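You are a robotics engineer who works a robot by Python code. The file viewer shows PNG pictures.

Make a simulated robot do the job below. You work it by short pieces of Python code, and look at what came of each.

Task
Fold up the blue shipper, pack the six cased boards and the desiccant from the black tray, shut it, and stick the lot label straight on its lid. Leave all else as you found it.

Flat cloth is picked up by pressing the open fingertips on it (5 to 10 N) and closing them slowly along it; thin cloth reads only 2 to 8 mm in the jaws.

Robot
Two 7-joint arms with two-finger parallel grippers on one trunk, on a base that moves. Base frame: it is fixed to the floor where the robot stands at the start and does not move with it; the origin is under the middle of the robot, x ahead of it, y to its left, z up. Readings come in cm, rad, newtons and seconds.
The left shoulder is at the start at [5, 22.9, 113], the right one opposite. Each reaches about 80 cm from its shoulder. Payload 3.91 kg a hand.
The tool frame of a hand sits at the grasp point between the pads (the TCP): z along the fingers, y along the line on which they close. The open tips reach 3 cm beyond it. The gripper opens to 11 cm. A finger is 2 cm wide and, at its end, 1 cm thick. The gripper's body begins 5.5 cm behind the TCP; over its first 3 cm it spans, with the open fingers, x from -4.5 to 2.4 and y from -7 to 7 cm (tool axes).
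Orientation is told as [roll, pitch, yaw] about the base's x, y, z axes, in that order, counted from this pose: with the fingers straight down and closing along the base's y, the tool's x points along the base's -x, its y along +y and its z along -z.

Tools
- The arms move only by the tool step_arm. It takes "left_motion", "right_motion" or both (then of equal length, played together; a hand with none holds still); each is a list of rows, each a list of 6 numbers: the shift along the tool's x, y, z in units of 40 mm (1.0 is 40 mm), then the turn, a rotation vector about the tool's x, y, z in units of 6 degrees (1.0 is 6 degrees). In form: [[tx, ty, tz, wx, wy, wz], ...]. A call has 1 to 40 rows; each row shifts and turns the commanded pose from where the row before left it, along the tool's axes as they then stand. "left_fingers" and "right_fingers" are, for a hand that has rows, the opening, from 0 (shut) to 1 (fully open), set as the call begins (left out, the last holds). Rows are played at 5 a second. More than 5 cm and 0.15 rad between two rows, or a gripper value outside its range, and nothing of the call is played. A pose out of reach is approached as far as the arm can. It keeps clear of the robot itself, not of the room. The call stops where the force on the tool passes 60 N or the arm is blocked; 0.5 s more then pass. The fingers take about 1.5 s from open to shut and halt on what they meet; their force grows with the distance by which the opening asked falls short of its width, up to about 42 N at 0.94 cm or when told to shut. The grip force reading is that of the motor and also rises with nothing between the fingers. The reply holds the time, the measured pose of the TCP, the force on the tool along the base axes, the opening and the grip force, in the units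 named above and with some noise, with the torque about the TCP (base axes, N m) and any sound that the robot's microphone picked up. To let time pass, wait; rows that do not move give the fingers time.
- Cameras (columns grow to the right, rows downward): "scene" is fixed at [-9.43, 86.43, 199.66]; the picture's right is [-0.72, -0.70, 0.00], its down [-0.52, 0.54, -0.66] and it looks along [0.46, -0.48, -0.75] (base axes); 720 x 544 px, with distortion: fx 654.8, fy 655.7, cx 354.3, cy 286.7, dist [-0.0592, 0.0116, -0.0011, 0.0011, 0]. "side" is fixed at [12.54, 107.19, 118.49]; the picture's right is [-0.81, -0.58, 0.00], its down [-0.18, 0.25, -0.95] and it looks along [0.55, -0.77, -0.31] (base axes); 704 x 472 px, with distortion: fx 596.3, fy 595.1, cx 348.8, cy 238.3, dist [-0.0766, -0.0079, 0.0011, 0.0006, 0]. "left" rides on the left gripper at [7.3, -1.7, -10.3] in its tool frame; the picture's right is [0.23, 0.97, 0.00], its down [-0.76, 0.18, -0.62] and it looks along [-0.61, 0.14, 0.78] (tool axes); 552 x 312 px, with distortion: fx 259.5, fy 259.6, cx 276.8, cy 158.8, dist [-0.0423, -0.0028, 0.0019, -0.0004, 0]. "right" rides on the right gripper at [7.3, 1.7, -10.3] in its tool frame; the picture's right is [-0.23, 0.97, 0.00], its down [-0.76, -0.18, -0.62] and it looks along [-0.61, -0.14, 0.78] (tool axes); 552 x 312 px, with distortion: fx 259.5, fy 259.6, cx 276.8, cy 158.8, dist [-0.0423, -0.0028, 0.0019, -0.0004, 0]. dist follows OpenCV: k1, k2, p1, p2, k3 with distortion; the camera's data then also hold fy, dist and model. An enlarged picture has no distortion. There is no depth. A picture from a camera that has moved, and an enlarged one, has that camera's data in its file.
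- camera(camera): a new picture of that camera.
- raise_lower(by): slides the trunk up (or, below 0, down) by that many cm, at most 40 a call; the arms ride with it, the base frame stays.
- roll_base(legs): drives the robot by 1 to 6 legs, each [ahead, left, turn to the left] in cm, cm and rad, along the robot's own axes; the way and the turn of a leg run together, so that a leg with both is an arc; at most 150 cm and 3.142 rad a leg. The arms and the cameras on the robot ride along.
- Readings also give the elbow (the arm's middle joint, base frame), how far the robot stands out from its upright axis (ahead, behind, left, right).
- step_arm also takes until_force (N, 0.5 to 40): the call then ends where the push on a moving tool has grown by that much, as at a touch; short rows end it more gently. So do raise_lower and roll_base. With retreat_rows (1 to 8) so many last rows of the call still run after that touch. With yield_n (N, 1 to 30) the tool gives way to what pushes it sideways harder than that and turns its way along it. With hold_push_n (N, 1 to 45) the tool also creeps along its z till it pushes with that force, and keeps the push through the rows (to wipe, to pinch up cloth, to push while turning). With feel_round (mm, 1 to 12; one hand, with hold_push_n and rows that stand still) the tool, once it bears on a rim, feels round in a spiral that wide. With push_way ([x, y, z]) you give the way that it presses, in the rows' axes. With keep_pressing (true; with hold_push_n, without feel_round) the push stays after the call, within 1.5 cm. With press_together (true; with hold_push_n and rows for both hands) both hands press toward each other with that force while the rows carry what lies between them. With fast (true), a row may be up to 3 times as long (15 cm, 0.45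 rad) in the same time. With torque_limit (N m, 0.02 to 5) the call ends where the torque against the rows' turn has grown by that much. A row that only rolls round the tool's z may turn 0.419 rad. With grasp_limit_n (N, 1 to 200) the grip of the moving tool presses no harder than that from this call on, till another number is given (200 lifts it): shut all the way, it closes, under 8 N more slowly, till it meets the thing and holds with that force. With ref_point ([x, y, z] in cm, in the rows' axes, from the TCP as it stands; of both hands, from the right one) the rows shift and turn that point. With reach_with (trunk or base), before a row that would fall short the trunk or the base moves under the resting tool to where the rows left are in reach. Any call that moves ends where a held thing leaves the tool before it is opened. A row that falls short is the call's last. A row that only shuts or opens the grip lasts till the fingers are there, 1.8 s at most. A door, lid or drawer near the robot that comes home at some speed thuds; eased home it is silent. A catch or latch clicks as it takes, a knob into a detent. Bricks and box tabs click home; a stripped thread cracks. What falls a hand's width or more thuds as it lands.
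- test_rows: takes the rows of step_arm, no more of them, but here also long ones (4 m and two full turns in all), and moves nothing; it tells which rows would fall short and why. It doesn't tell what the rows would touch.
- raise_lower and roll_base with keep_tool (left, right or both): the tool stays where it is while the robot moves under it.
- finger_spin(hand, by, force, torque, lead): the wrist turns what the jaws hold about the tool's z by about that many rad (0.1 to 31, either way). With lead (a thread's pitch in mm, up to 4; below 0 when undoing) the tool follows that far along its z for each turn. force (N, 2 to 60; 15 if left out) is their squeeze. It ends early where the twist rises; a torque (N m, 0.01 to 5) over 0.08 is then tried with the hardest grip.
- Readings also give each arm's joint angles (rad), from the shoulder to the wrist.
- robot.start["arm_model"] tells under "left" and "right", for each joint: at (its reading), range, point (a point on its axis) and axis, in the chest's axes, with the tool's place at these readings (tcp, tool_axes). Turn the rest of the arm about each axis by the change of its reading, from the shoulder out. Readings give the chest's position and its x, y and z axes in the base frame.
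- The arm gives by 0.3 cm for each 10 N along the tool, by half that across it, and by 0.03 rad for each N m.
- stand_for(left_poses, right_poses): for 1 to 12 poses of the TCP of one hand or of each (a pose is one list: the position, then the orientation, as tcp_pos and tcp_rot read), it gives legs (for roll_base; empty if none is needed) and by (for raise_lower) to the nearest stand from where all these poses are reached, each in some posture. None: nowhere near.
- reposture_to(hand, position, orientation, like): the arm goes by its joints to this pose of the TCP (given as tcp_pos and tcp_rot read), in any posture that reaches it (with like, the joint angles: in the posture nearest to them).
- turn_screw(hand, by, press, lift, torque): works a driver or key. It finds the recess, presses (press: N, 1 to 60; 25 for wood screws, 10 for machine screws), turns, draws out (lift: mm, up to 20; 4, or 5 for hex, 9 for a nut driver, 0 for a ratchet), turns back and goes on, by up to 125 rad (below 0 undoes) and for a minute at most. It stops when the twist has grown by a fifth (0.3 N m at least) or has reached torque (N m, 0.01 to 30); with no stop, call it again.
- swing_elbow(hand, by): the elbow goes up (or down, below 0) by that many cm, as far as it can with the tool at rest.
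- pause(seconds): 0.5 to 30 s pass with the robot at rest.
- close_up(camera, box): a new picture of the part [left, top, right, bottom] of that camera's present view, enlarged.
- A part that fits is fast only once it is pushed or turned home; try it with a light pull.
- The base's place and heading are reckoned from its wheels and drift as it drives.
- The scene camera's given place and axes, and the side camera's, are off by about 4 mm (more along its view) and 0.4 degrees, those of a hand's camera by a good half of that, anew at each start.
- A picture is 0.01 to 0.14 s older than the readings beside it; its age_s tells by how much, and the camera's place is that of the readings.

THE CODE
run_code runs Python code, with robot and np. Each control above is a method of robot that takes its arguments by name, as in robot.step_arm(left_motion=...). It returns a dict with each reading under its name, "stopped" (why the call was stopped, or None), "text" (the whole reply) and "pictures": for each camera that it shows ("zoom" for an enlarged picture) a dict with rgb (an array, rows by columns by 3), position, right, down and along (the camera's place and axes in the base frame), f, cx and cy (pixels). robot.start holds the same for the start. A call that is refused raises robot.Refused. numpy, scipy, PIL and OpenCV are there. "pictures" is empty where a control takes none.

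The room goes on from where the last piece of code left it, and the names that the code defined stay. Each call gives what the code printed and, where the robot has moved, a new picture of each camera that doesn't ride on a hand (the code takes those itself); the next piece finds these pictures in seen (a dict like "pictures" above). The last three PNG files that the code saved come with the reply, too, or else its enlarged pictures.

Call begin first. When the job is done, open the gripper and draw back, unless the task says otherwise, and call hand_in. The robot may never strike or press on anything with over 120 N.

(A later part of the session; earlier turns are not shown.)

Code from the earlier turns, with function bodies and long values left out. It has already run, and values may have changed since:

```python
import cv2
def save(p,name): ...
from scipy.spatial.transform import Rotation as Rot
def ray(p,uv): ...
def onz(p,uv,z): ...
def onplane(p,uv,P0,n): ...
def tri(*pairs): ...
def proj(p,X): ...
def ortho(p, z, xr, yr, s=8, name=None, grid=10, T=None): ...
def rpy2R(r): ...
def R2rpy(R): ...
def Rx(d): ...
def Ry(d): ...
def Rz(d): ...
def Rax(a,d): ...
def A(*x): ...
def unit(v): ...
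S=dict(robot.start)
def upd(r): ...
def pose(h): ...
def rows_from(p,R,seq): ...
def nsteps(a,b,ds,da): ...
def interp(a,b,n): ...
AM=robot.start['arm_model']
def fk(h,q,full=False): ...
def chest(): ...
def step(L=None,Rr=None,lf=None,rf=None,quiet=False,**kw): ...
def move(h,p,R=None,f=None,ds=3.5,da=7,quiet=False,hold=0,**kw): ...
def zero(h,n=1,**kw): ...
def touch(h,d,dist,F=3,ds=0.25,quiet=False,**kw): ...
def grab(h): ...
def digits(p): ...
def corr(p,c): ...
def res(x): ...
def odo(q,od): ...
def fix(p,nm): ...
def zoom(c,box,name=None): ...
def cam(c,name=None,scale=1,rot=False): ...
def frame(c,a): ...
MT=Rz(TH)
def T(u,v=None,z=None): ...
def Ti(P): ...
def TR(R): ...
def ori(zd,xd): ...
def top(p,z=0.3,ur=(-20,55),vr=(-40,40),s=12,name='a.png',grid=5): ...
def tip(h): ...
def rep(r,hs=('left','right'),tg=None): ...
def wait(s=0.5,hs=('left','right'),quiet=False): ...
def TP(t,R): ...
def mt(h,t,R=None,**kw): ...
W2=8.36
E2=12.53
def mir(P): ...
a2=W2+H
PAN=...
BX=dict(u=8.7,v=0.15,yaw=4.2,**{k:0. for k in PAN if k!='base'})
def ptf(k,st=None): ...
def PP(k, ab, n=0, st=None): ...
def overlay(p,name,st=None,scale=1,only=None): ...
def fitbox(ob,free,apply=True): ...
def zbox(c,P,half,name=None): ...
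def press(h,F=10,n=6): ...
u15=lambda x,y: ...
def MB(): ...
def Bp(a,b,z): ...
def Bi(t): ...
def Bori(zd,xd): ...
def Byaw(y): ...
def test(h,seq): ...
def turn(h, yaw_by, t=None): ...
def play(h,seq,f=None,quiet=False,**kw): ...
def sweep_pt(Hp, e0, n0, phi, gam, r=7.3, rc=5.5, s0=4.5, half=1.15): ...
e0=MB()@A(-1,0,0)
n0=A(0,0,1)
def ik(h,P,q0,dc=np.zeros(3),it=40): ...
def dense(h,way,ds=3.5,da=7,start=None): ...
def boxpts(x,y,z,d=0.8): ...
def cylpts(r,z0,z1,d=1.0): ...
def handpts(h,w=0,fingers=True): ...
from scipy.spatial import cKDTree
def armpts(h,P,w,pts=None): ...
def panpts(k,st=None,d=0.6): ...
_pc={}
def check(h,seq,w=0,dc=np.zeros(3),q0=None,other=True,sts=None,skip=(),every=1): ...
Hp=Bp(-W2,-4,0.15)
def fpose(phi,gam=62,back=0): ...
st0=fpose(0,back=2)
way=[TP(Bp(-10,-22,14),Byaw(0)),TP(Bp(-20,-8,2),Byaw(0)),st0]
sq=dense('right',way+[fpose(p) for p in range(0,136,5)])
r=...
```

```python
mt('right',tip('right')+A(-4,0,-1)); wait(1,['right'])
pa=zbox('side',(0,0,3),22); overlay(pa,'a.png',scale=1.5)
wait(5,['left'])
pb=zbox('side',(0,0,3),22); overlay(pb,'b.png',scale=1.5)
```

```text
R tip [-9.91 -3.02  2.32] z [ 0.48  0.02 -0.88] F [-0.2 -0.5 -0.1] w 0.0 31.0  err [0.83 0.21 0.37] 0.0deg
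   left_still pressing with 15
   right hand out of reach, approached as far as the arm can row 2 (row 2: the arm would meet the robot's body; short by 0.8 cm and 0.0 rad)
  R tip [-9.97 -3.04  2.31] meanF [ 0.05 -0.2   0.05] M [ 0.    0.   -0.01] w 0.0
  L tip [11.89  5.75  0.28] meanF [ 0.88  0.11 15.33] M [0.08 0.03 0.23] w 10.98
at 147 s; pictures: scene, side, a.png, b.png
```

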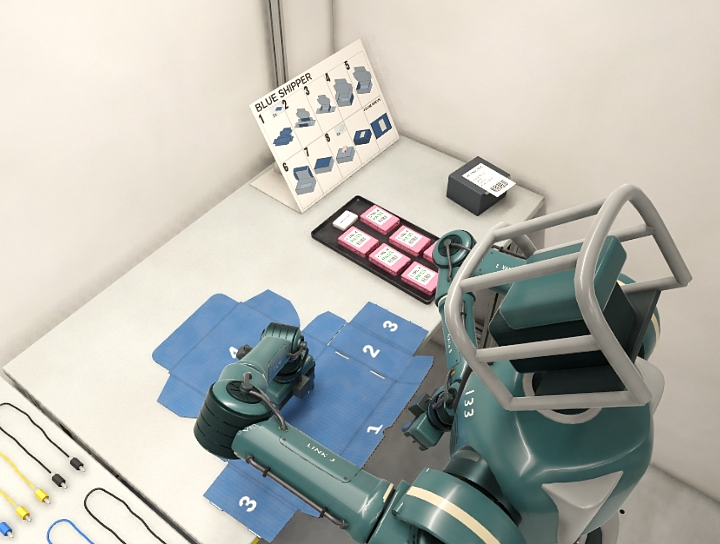

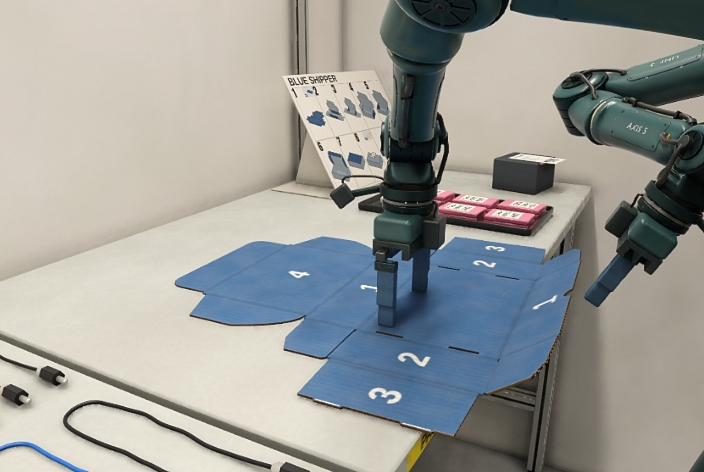

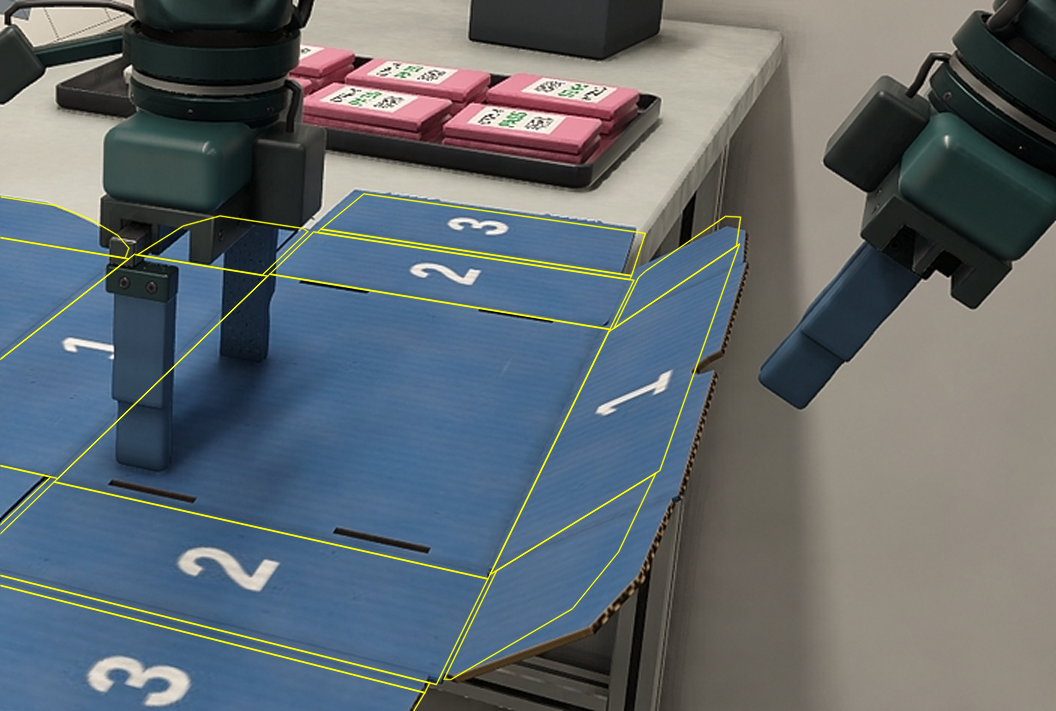

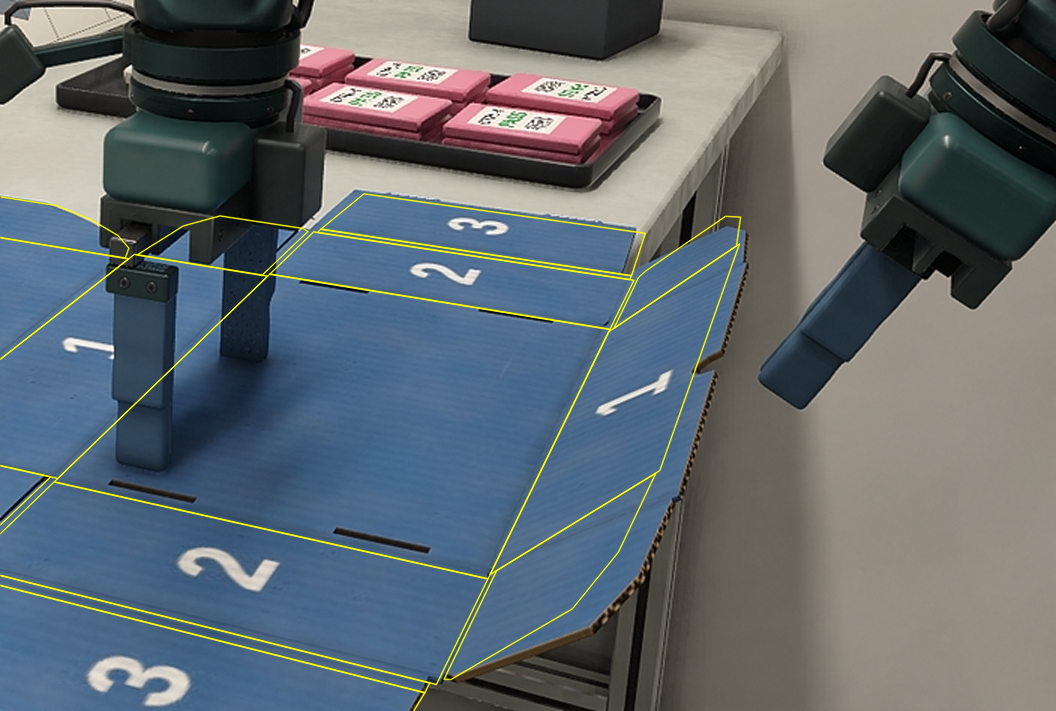

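```python
mt('left',tip('left')+A(0,0,2)); BX['u']+=0.15; BX['F']=34
mt('left',Bp(1,4,1.5),Byaw(180)); press('left',25,8)
Hp=Bp(-W2,-4,0.15)
def fpose(phi,gam=66,back=0):
    t,hd,out=sweep_pt(Hp,e0,n0,phi,gam,s0=3,rc=np.interp(phi,[60,130],[6.2,5.2])); R=ori(-hd,out)
    return TP(t+back*out,R)
sq=dense('right',[fpose(p) for p in range(35,126,5)],ds=0.7)
check('right',sq,every=3,skip=['F'])
for a_,b_ in((35,70),(70,95),(95,122)):
    r=play('right',dense('right',[fpose(p) for p in np.linspace(a_,b_,7)],ds=0.7),until_force=14)
    wait(0.8)
    if r.get('stopped'): break
BX['F']=122
overlay(zbox('side',(0,0,3),22),'a.png',scale=1.3)
play('right',dense('right',[fpose(p) for p in range(115,64,-10)],ds=1)); wait(1,['right'])
BX['F']=90
pb=zbox('side',(0,0,3),22); overlay(pb,'b.png',scale=1.5)
```

```text
L tip [11.51  5.59  1.29] z [ 0.  0. -1.] F [-0.  -0.1 -0.3] w 10.98 0.0  err [-0.37 -0.17 -0.99] 0.6deg
L tip [7.09 5.5  1.47] z [ 0.  0. -1.] F [-0.3  0.2  0.2] w 10.98 0.1  err [-0.11  0.17 -0.03] 0.4deg
L tip [7.34 5.56 0.15] z [ 0.  0. -1.] F [-3.2  4.9 24.8] w 10.97 0.1 
   left_still pressing with 25
right 24 {'err': (0.0, 23), 'ang': (0.0, 23), 'marg': (0.09, 0, 4), 'other': (3.7, 23), 'table': (3.7, 23), 'body': (7.2, 23, 'eFR')} q [ 1.42  0.42 -1.84  2.2   0.86 -1.49  1.82]
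R tip [-5.1  -3.34  5.58] z [ 0.4   0.01 -0.91] F [-4.3 -1.9 -1.3] w 0.0 30.9  err [-0.2  -0.04  0.21] 0.5deg
   left_still pressing with 25
  L tip [7.38 5.52 0.15] meanF [-3.44  5.31 25.77] M [0.04 0.12 0.02] w 10.97
  R tip [-5.08 -3.34  5.59] meanF [-3.77 -1.3  -0.86] M [-0.05  0.11  0.  ] w 0.0
R tip [-2.34 -3.07  5.33] z [ 0.4   0.03 -0.92] F [-4.5 -0.2  0.3] w 0.0 30.5  err [ 0.01  0.06 -0.02] 0.4deg
   left_still pressing with 25
  L tip [7.29 5.44 0.17] meanF [-3.    4.39 25.51] M [0.08 0.13 0.05] w 10.97
  R tip [-2.31 -3.07  5.33] meanF [-3.95 -0.33  0.28] M [0.02 0.07 0.01] w 0.0
R tip [ 0.01 -2.99  4.51] z [ 0.42  0.02 -0.91] F [-1.5  0.2  6. ] w 0.0 30.8  err [-0.    0.04  0.31] 0.6deg
   left_still pressing with 25
  L tip [7.3  5.43 0.17] meanF [-2.7   4.21 25.36] M [0.07 0.11 0.1 ] w 10.97
  R tip [ 0.02 -3.    4.49] meanF [-2.74  1.    5.32] M [-0.   -0.04  0.02] w 0.0
R tip [-5.24 -3.39  4.81] z [ 0.41  0.01 -0.91] F [-0.4 -0.8  0.4] w 0.0 30.5  err [ 0.19 -0.06 -0.42] 0.5deg
   left_still pressing with 25
  R tip [-5.23 -3.4   4.82] meanF [-0.03  0.07  0.02] M [ 0.    0.01 -0.02] w 0.0
at 167 s; pictures: scene, side, a.png, b.png
```

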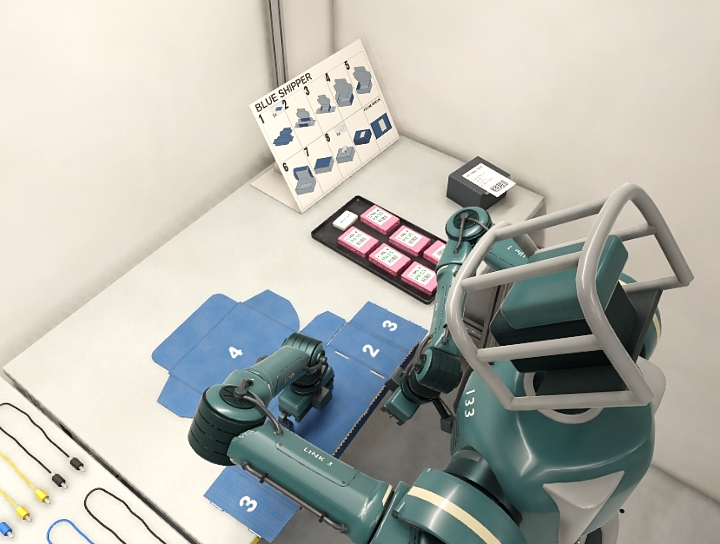

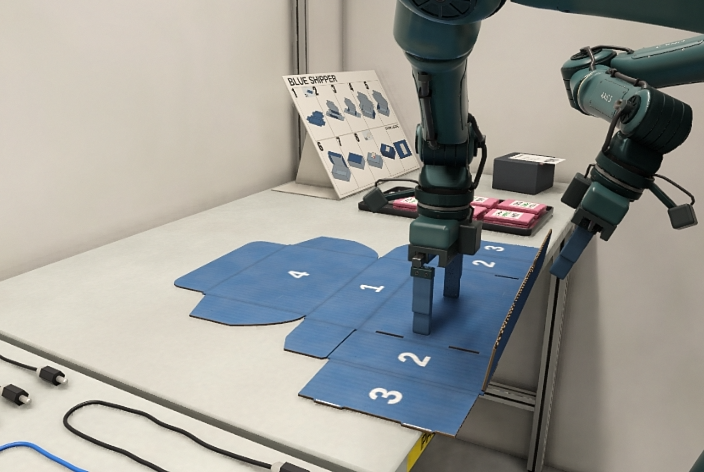

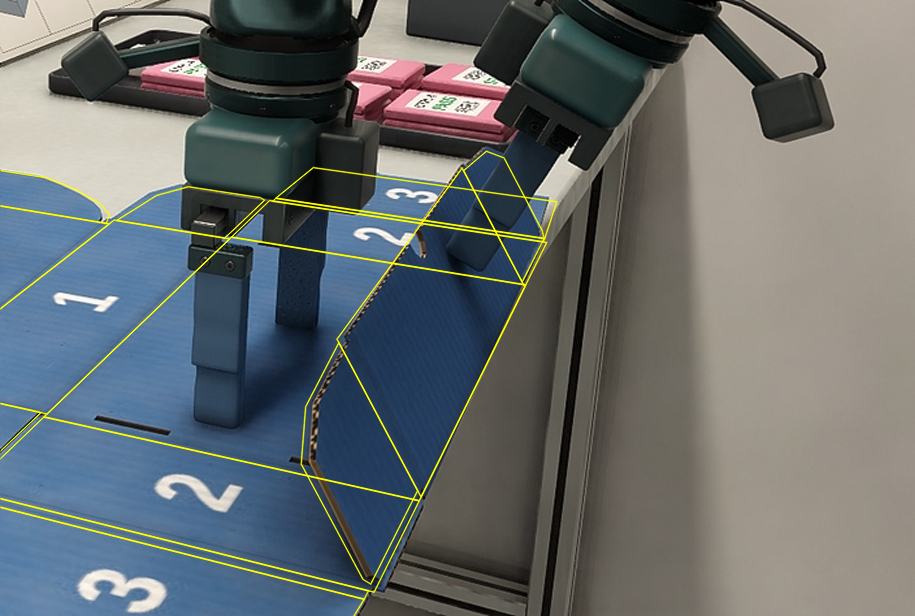

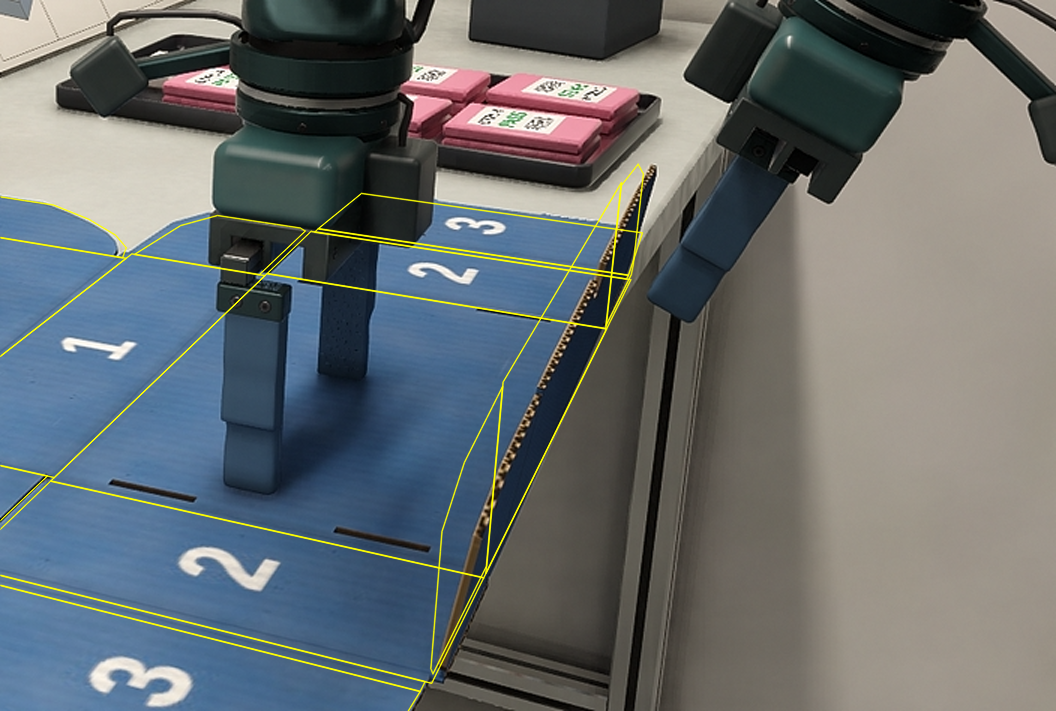

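```python
fitbox([(pb,'F',(-a2,E2,0),u15(538,391)),(pb,'eFL',(-13.85,20.47,0),u15(478,536))],['F'])
def fpose(phi,gam=62,back=0):
    t,hd,out=sweep_pt(Hp,e0,n0,phi,gam,s0=3,rc=np.interp(phi,[60,140],[6.2,5.6])); R=ori(-hd,out)
    return TP(t+back*out,R)
r=play('right',dense('right',[fpose(p) for p in np.linspace(75,137,14)],ds=0.7),until_force=14); wait(0.8)
BX['F']=137
pa=zbox('side',(0,0,3),22);overlay(pa,'a.png',scale=1.5)
play('right',dense('right',[fpose(p) for p in range(125,69,-10)],ds=1)); wait(1,['right'])
BX['F']=90
pb=zbox('side',(0,0,3),22); overlay(pb,'b.png',scale=1.5)
```

```text
{'F': 80.0} res [ 0.08  0.01 -0.17  0.13]
R tip [ 1.42 -2.78  3.72] z [ 0.47  0.03 -0.88] F [-2.9  1.3  6.5] w 0.0 31.0  err [0.1  0.17 0.28] 0.5deg
   left_still pressing with 25
  L tip [7.31 5.43 0.17] meanF [-1.4   2.21 24.72] M [0.09 0.14 0.11] w 10.97
  R tip [ 1.42 -2.77  3.72] meanF [-2.38  1.65  5.97] M [ 0.01 -0.06  0.08] w 0.0
R tip [-4.41 -3.29  5.38] z [ 0.46  0.02 -0.89] F [ 0.2 -0.7  0.9] w 0.0 31.5  err [-0.02 -0.03 -0.1 ] 0.6deg
   left_still pressing with 25
  R tip [-4.4  -3.28  5.37] meanF [0.07 0.16 0.09] M [-0.02 -0.01 -0.02] w 0.0
at 174 s; pictures: scene, side, a.png, b.png
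```

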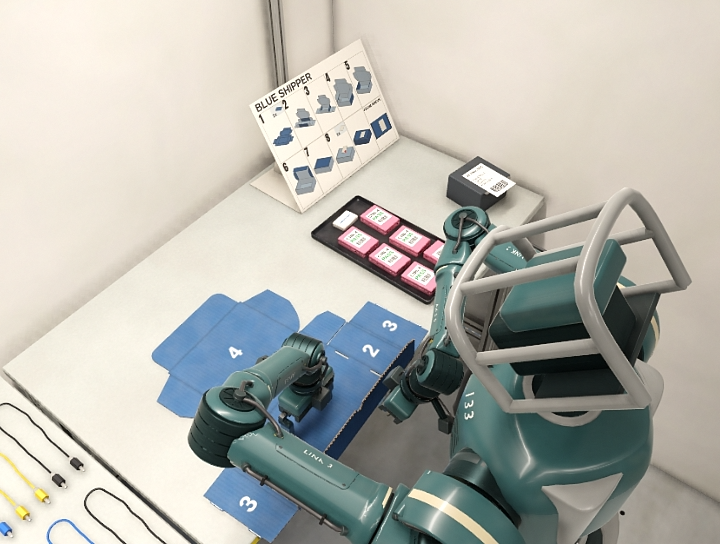

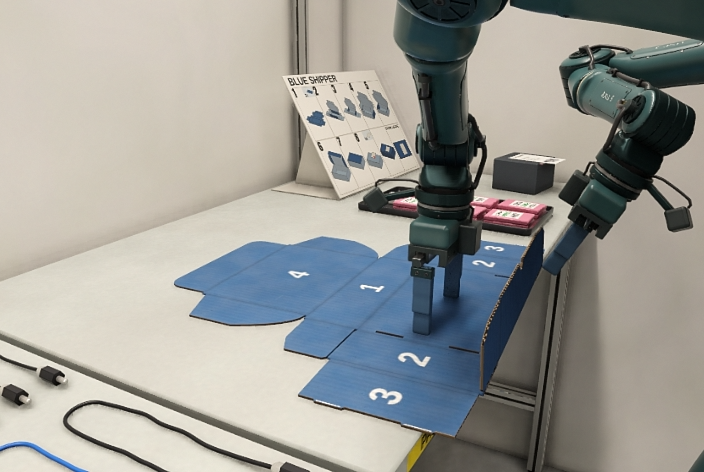

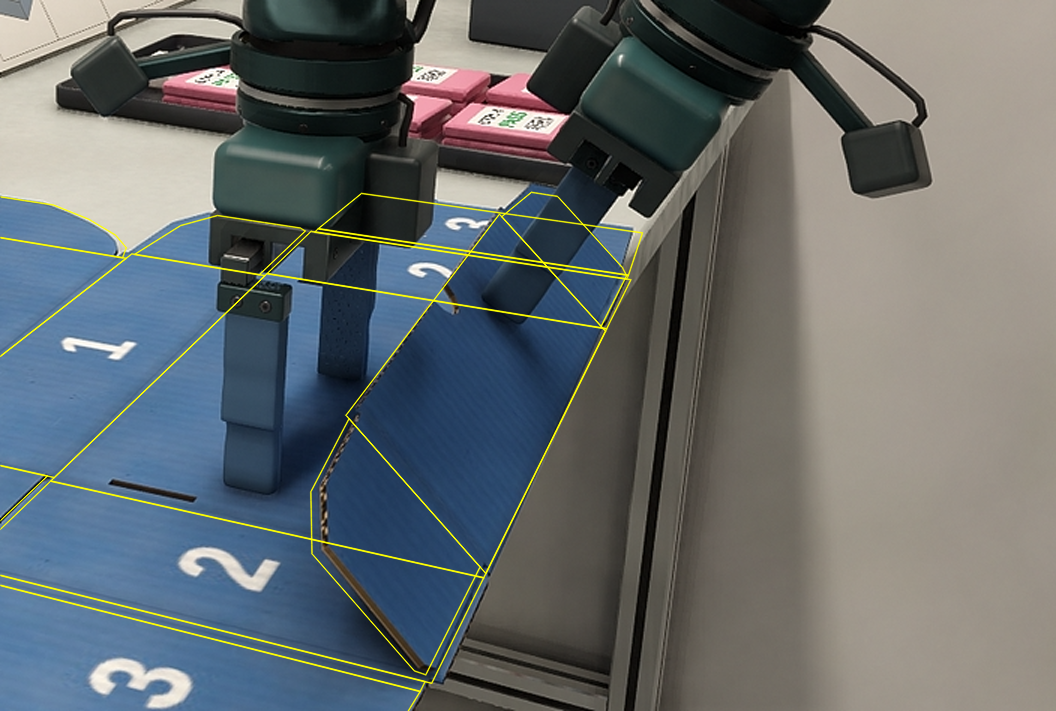

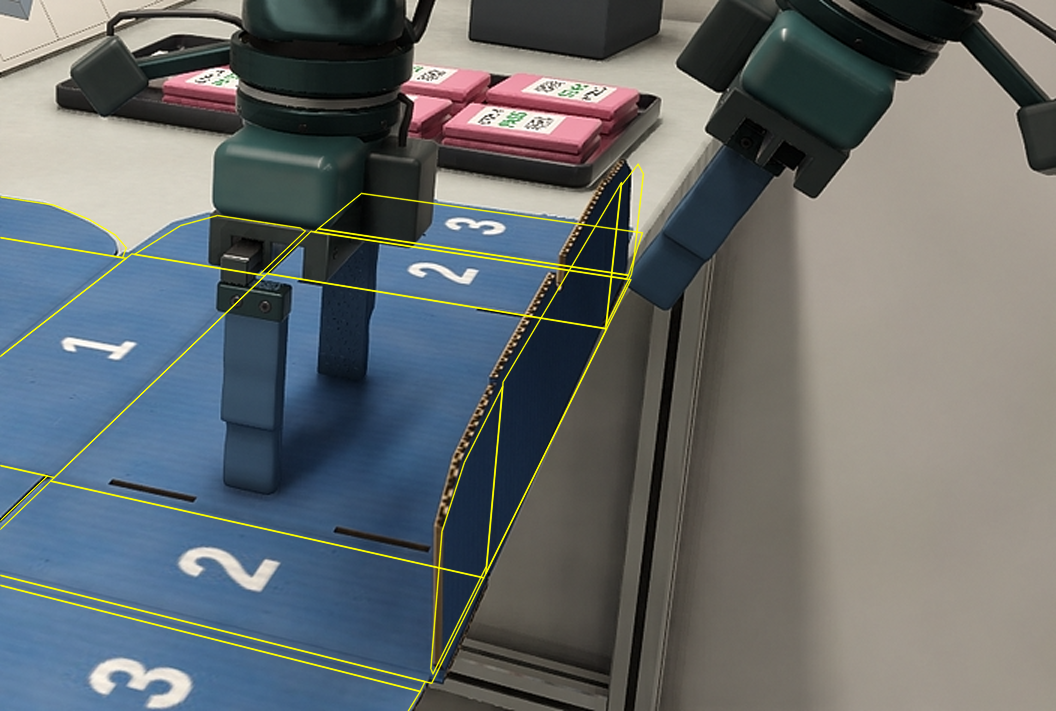

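```python
BX['F']=92
BX.update(z=0.15,pitch=0.)
def ptf(k,st=None):
    st=st or BX
    par,hp,ax,_=PAN[k]
    if par is None:
        R=Rz(st['yaw']); t=A(st['u'],st['v'],st['z'])
        Q=Ry(st['pitch']); P=A(W2,0,0)
        return R@Q,t+R@(P-Q@P)
    R,t=ptf(par,st); Q=Rax((ax[0],ax[1],0),st[k]); P=A(hp[0],hp[1],0)
    return R@Q,t+R@(P-Q@P)
mt('left',tip('left')+A(0,0,3))
Rh=Bori((-np.sin(np.radians(14)),0,-np.cos(np.radians(14))),(1,0,0))
hp=TP(Bp(12.2,5,0.5),Rh)
check('left',dense('left',[hp]),w=11); test('left',[hp]);
```

```text
L tip [7.53 5.34 1.79] z [ 0.  0. -1.] F [0.5 0.1 0.4] w 10.98 0.1  err [ 0.23 -0.09 -1.38] 0.3deg
left 4 {'err': (0.0, 3), 'ang': (0.0, 3), 'marg': (0.4, 0, 3), 'other': (11.6, 0), 'table': (0.3, 3), 'body': (7.3, 3, 'B')} q [ 1.51  0.01 -2.07  0.68 -1.05  1.41  0.64]
left every row is in reach
at 175 s; pictures: scene, side
```

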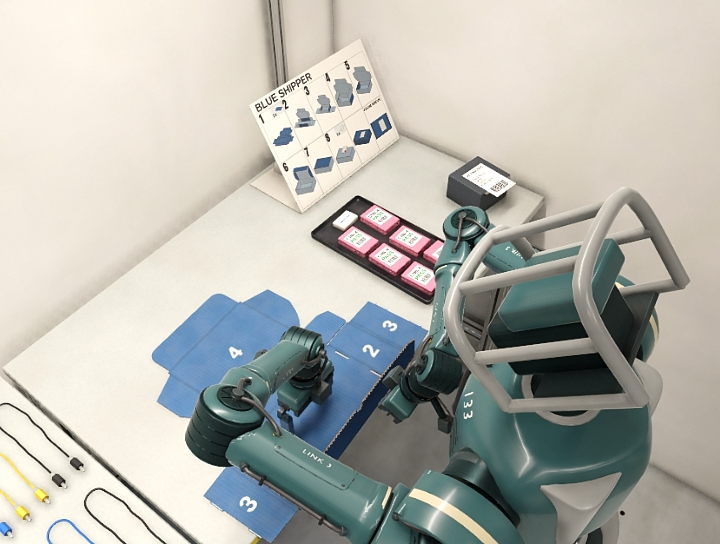

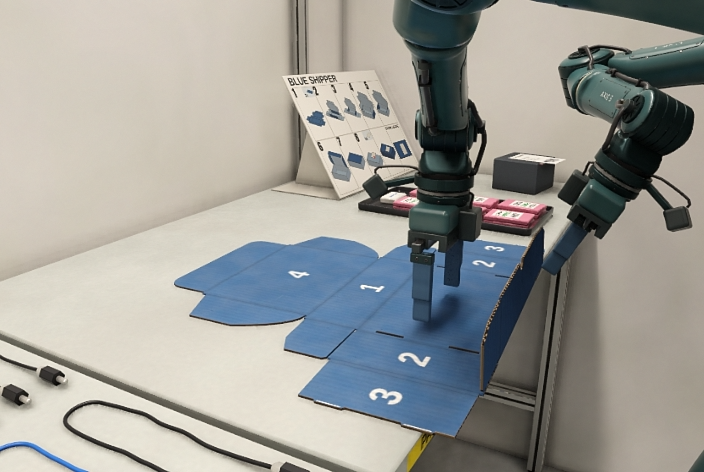

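```python
mt('right',A(-9.5,-3,-1.5),Bori((0.42,0,-0.9),(-1,0,0)))
mt('left',Bp(12.0,5,2),Rh); mt('left',Bp(12.2,5,1.2),Rh)
touch('left',(0,0,-1),2,F=3,ds=0.15)
way=list(pose('left')[1].T@A(0,0,-1))
rep(zero('left',8,hold_push_n=15,push_way=way),['left'])
a=pose('left'); b=(a[0]+A(-1.5,0.3,0)@MT.T,Rz(-2.75)@a[1])
step(L=interp(a,b,8),hold_push_n=15,push_way=way)
rep(zero('left',8,hold_push_n=25,push_way=way,keep_pressing=True),['left'])
BX.update(u=4.75,v=1.9,yaw=0)
pa=zbox('scene',(12,2,0),40); overlay(pa,'a.png',scale=1.5)
pb=zbox('side',(8,2,0),32); overlay(pb,'b.png',scale=1.5)
```

```text
R tip [-9.52 -2.81 -1.46] z [ 0.42  0.02 -0.91] F [-0.3  0.3 -0.8] w 0.0 31.5  err [-0.03  0.2   0.04] 0.2deg
L tip [17.48  6.96  2.24] z [-0.24 -0.02 -0.97] F [-0.5  0.6  0. ] w 10.98 0.0  err [-0.65  0.14  0.24] 0.3deg
L tip [18.51  6.95  1.28] z [-0.24 -0.01 -0.97] F [ 0.7 -0.4  0.6] w 10.98 0.0  err [0.2  0.09 0.08] 0.2deg
L tip [18.66  6.87  0.49] z [-0.24 -0.01 -0.97] F [ 0.2  0.4 -0.1] w 10.98 0.0  err [ 0.14 -0.09  1.21] 0.2deg
  STOPPED: stopped in row 8 (left hand): the force on the tool changed by as much as was asked; the commanded pose now lies on the row's line, as far along as th
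L tip [18.66  6.86  0.44] z [-0.24 -0.01 -0.97] F [-3.8  2.  15.9] w 10.97 0.0 
L tip [17.8   6.99  0.38] z [-0.23 -0.   -0.97] F [ 5.3 -2.6 15.9] w 10.98 0.0  err [ 0.59 -0.19 -0.05] 1.4deg
L tip [17.8   6.98  0.37] z [-0.23 -0.   -0.97] F [ 3.1 -1.4 26.5] w 10.98 0.0 
   left_still pressing with 25
at 186 s; pictures: scene, side, a.png, b.png
```

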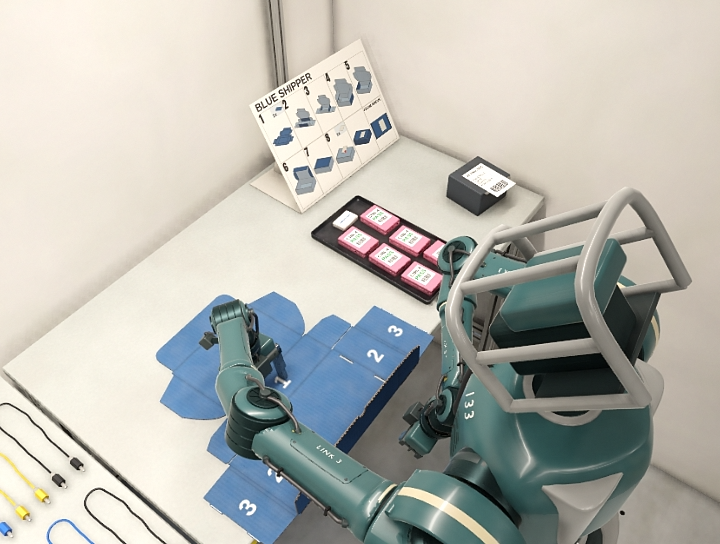

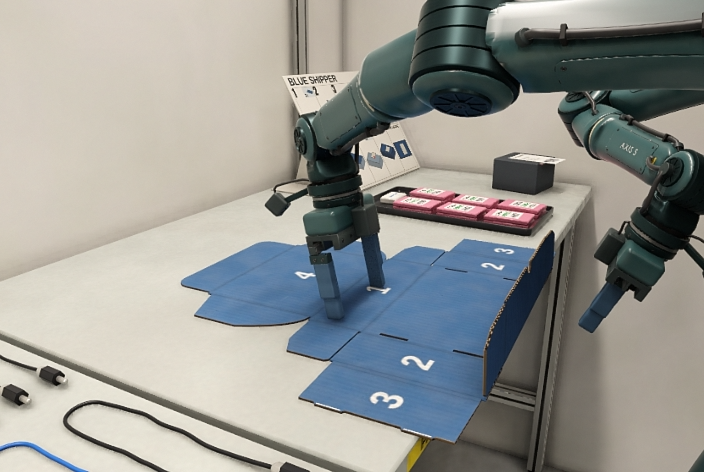

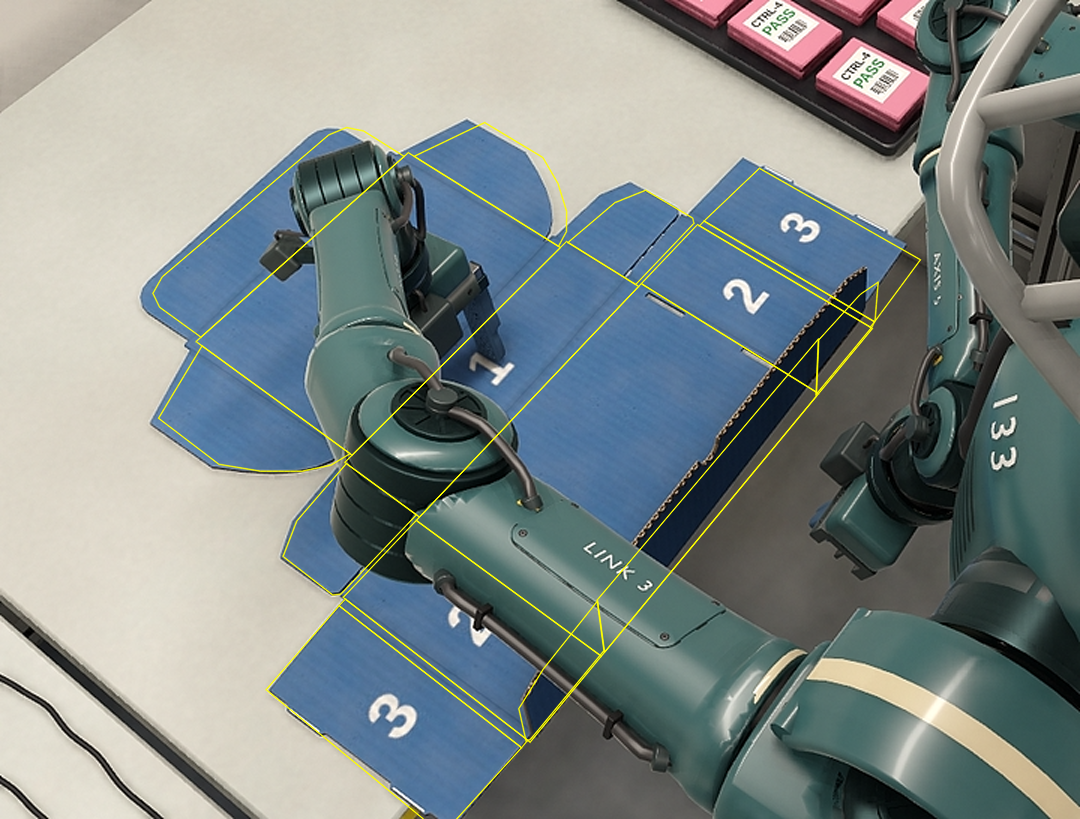

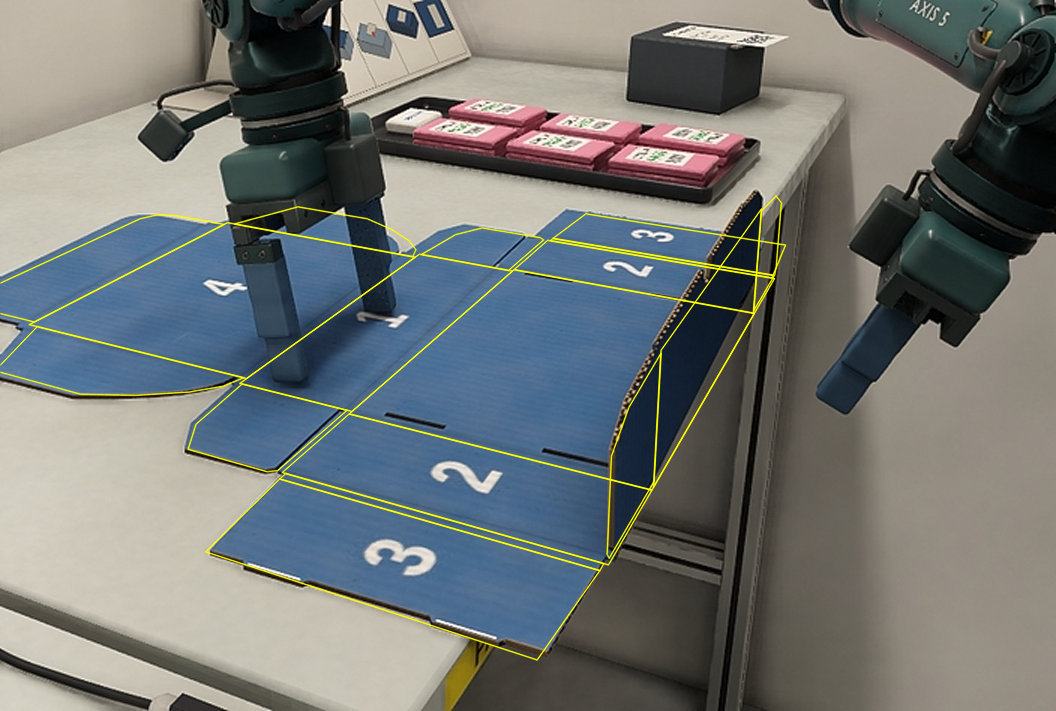

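```python
fitbox([(pa,'3R',(7.8,-27.94,.15),u15(743,158)),(pa,'wL',(29.2,18.1,.15),u15(151,423)),(pa,'wR',(29.2,-18.1,.15),u15(467,120)),(pa,'3L',(7.8,27.94,.15),u15(269,690))],['u','v','yaw'])
mt('left',tip('left')+A(0,0,2.5),quiet=True)
Rh=Bori((-np.sin(np.radians(16)),0,-np.cos(np.radians(16))),(1,0,0))
mt('left',Bp(11.1,5,1.5),Rh,quiet=True); mt('left',Bp(11.1,5,1.2),Rh)
touch('left',(0,0,-1),2,F=3,ds=0.15)
way=list(pose('left')[1].T@A(0,0,-1))
rep(zero('left',10,hold_push_n=25,push_way=way,keep_pressing=True),['left'])
c,C=chest(); tr=cKDTree(armpts('left',pose('left'),11,fk('left',S['left_joint angles'],True)[2]@C.T+c))
for ph in (50,60,70,80):
    st=dict(BX,pitch=ph,B=ph); print(ph,sorted((round(float(tr.query(panpts(k,st))[0].min()),1),k) for k in PAN if k not in('B','lid'))[:3], PP('tuck',(38,0),0,st))
Hp=Bp(W2,-3,0.15); e0=MB()@A(-1,0,0)
def bpose(phi,gam=60,back=0):
    t,hd,out=sweep_pt(Hp,e0,n0,phi,gam,r=16.85,rc=15.3,s0=3); return TP(t+back*out,ori(-hd,out))
phs=np.arange(0,73,3); sq=[bpose(p) for p in phs]
check('right',sq,sts=[dict(BX,pitch=p,B=p) for p in phs]); test('right',[bpose(0,back=1.5)]+sq);
```

```text
{'u': 5.39, 'v': 1.61, 'yaw': 1.96} res [ 0.03 -0.02 -0.05  0.01  0.02 -0.06  0.01  0.04]
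L tip [16.46  6.99  1.13] z [-0.28 -0.01 -0.96] F [-0.3 -0.2  1.1] w 10.99 0.1  err [ 0.14 -0.   -0.07] 0.4deg
L tip [16.52  6.81  0.57] z [-0.28 -0.01 -0.96] F [-0.4 -0.6  0.8] w 10.99 0.1  err [ 0.06 -0.18  1.44] 0.1deg
  STOPPED: stopped in row 7 (left hand): the force on the tool changed by as much as was asked; the commanded pose now lies on the row's line, as far along as th
L tip [16.53  6.8   0.51] z [-0.27 -0.01 -0.96] F [-4.2  2.8 26.1] w 10.99 0.1 
   left_still pressing with 25
50 [(1.2, 'eBL'), (2.1, 'base'), (2.6, '2L')] [43.37  2.91  0.15]
60 [(1.2, 'eBL'), (2.1, 'base'), (2.6, '2L')] [43.37  2.91  0.15]
70 [(1.2, 'eBL'), (1.7, 'F'), (2.1, 'base')] [43.37  2.91  0.15]
80 [(0.2, 'F'), (1.2, 'eBL'), (2.1, 'base')] [43.37  2.91  0.15]
right 25 {'err': (0.0, 24), 'ang': (0.0, 24), 'marg': (0.24, 10, 4), 'other': (7.1, 24), 'table': (1.6, 0), 'body': (0.5, 0, 'F')} q [ 1.56  0.4  -1.61  2.05  1.03 -1.56  1.62]
right every row is in reach
at 192 s; pictures: scene, side
```

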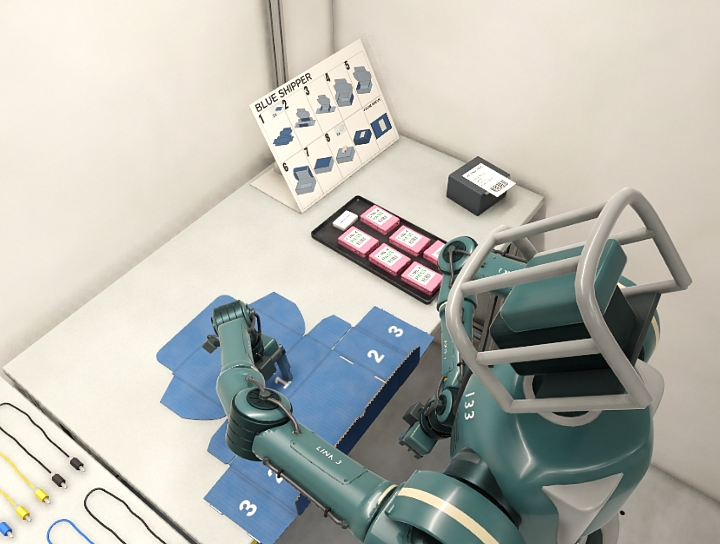

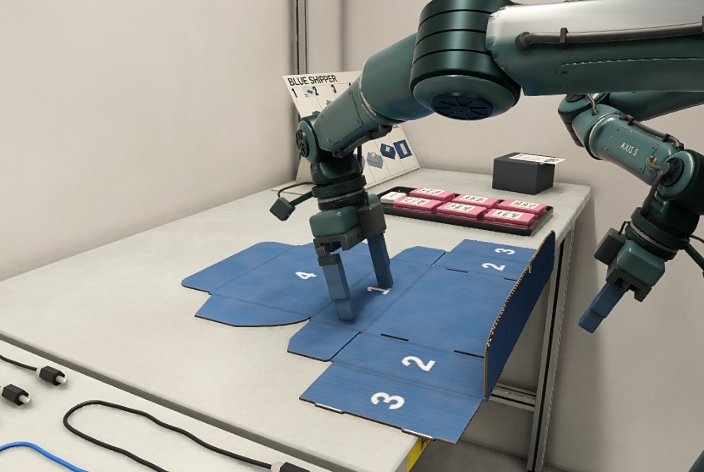

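```python
def bpose(phi,back=0):
    gam=np.interp(phi,[0,40],[52,60])
    t,hd,out=sweep_pt(Hp,e0,n0,phi,gam,r=16.85,rc=15.2,s0=2.6); return TP(t+back*out,ori(-hd,out))
sq=[bpose(p) for p in phs]
check('right',sq,sts=[dict(BX,pitch=p,B=p) for p in phs]); r=test('right',[bpose(0,back=1.5)]+sq)
if 'every row' in r['text']:
    play('right',dense('right',[bpose(0,back=1.5)],ds=1.5))
    r=play('right',dense('right',[bpose(p) for p in range(0,31,2)],ds=0.7),until_force=12); wait(0.8)
    overlay(zbox('side',(8,2,6),30),'a.png',dict(BX,pitch=30,B=30),scale=1.3)
```

```text
right 25 {'err': (0.0, 24), 'ang': (0.0, 24), 'marg': (0.23, 7, 4), 'other': (7.1, 24), 'table': (1.5, 0), 'body': (1.7, 0, 'F')} q [ 1.56  0.4  -1.61  2.05  1.02 -1.56  1.62]
right every row is in reach
R tip [-3.38 -1.78 -3.61] z [ 0.61  0.02 -0.79] F [0.4 0.2 0.3] w 0.0 30.6  err [ 0.1  -0.1  -0.07] 0.2deg
   left_still pressing with 25
R tip [-0.81 -1.31  6.25] z [ 0.53  0.01 -0.85] F [-1.9  1.1 -1. ] w 0.0 30.4  err [-0.13  0.3  -0.07] 0.2deg
   left_still pressing with 25
  L tip [16.58  6.79  0.52] meanF [-3.52  1.03 25.09] M [-0.    0.07  0.  ] w 10.99
  R tip [-0.8  -1.3   6.27] meanF [-2.15  0.65 -1.43] M [ 0.    0.03 -0.01] w 0.0
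at 200 s; pictures: scene, side, a.png
```

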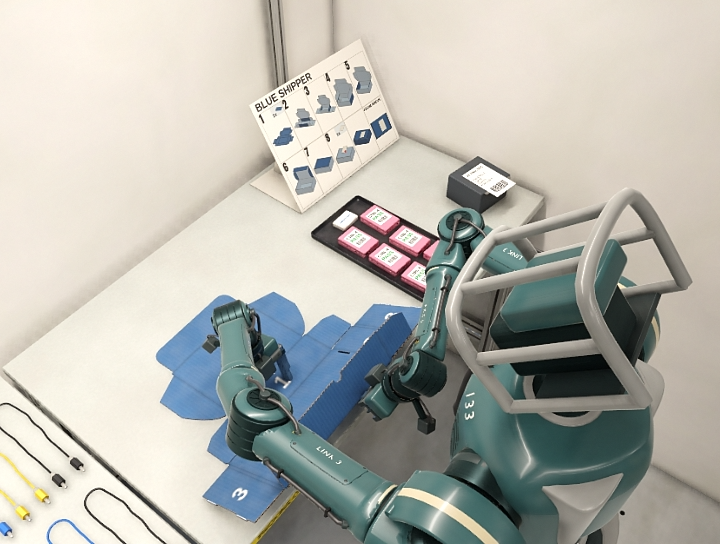

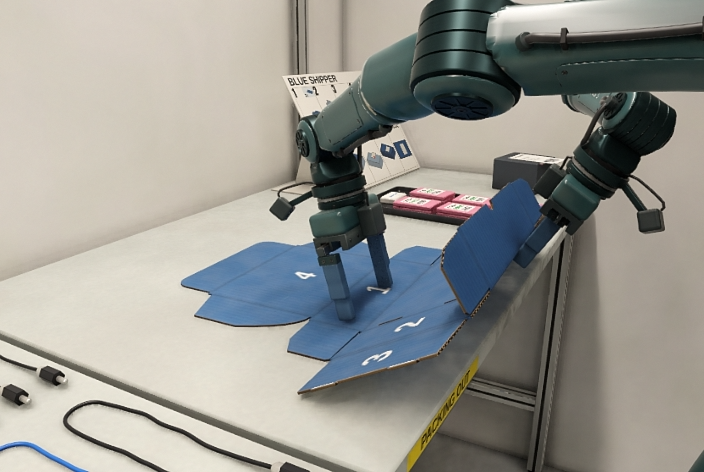

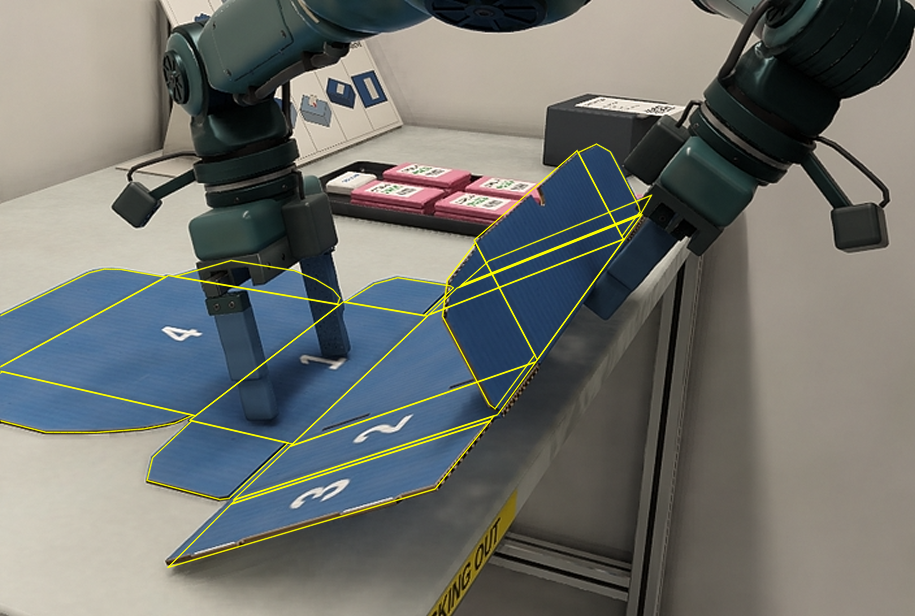

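```python
r=play('right',dense('right',[bpose(p) for p in range(32,75,2)],ds=0.7),until_force=9); wait(0.8)
overlay(zbox('side',(8,2,9),30),'a.png',dict(BX,pitch=74,B=74),scale=1.3)
r=play('right',dense('right',[bpose(p) for p in range(70,24,-4)],ds=1.2)); wait(0.8)
pb=zbox('side',(8,2,6),30);overlay(pb,'b.png',dict(BX,pitch=36,B=36),scale=1.5)
```

```text
R tip [ 8.87 -1.36 14.32] z [ 0.5   0.01 -0.87] F [-1.6  0.4  0.1] w 0.0 31.0  err [ 0.19 -0.08  0.14] 0.2deg
   left_still pressing with 25
  L tip [16.71  6.77  0.43] meanF [-2.53  0.79 24.58] M [0.01 0.04 0.1 ] w 10.99
  R tip [ 8.85 -1.37 14.3 ] meanF [-1.4   0.11 -0.2 ] M [-0.01  0.07  0.  ] w 0.0
R tip [-1.1  -1.75  5.23] z [ 0.54  0.02 -0.84] F [0.1 0.2 0.4] w 0.0 30.9  err [ 0.06 -0.14  0.02] 0.6deg
   left_still pressing with 25
  L tip [16.7   6.77  0.44] meanF [-2.58  0.94 24.92] M [-0.01  0.01  0.12] w 10.99
  R tip [-1.1  -1.75  5.26] meanF [ 0.08 -0.01 -0.03] M [-0.   -0.02  0.  ] w 0.0
at 211 s; pictures: scene, side, a.png, b.png
```

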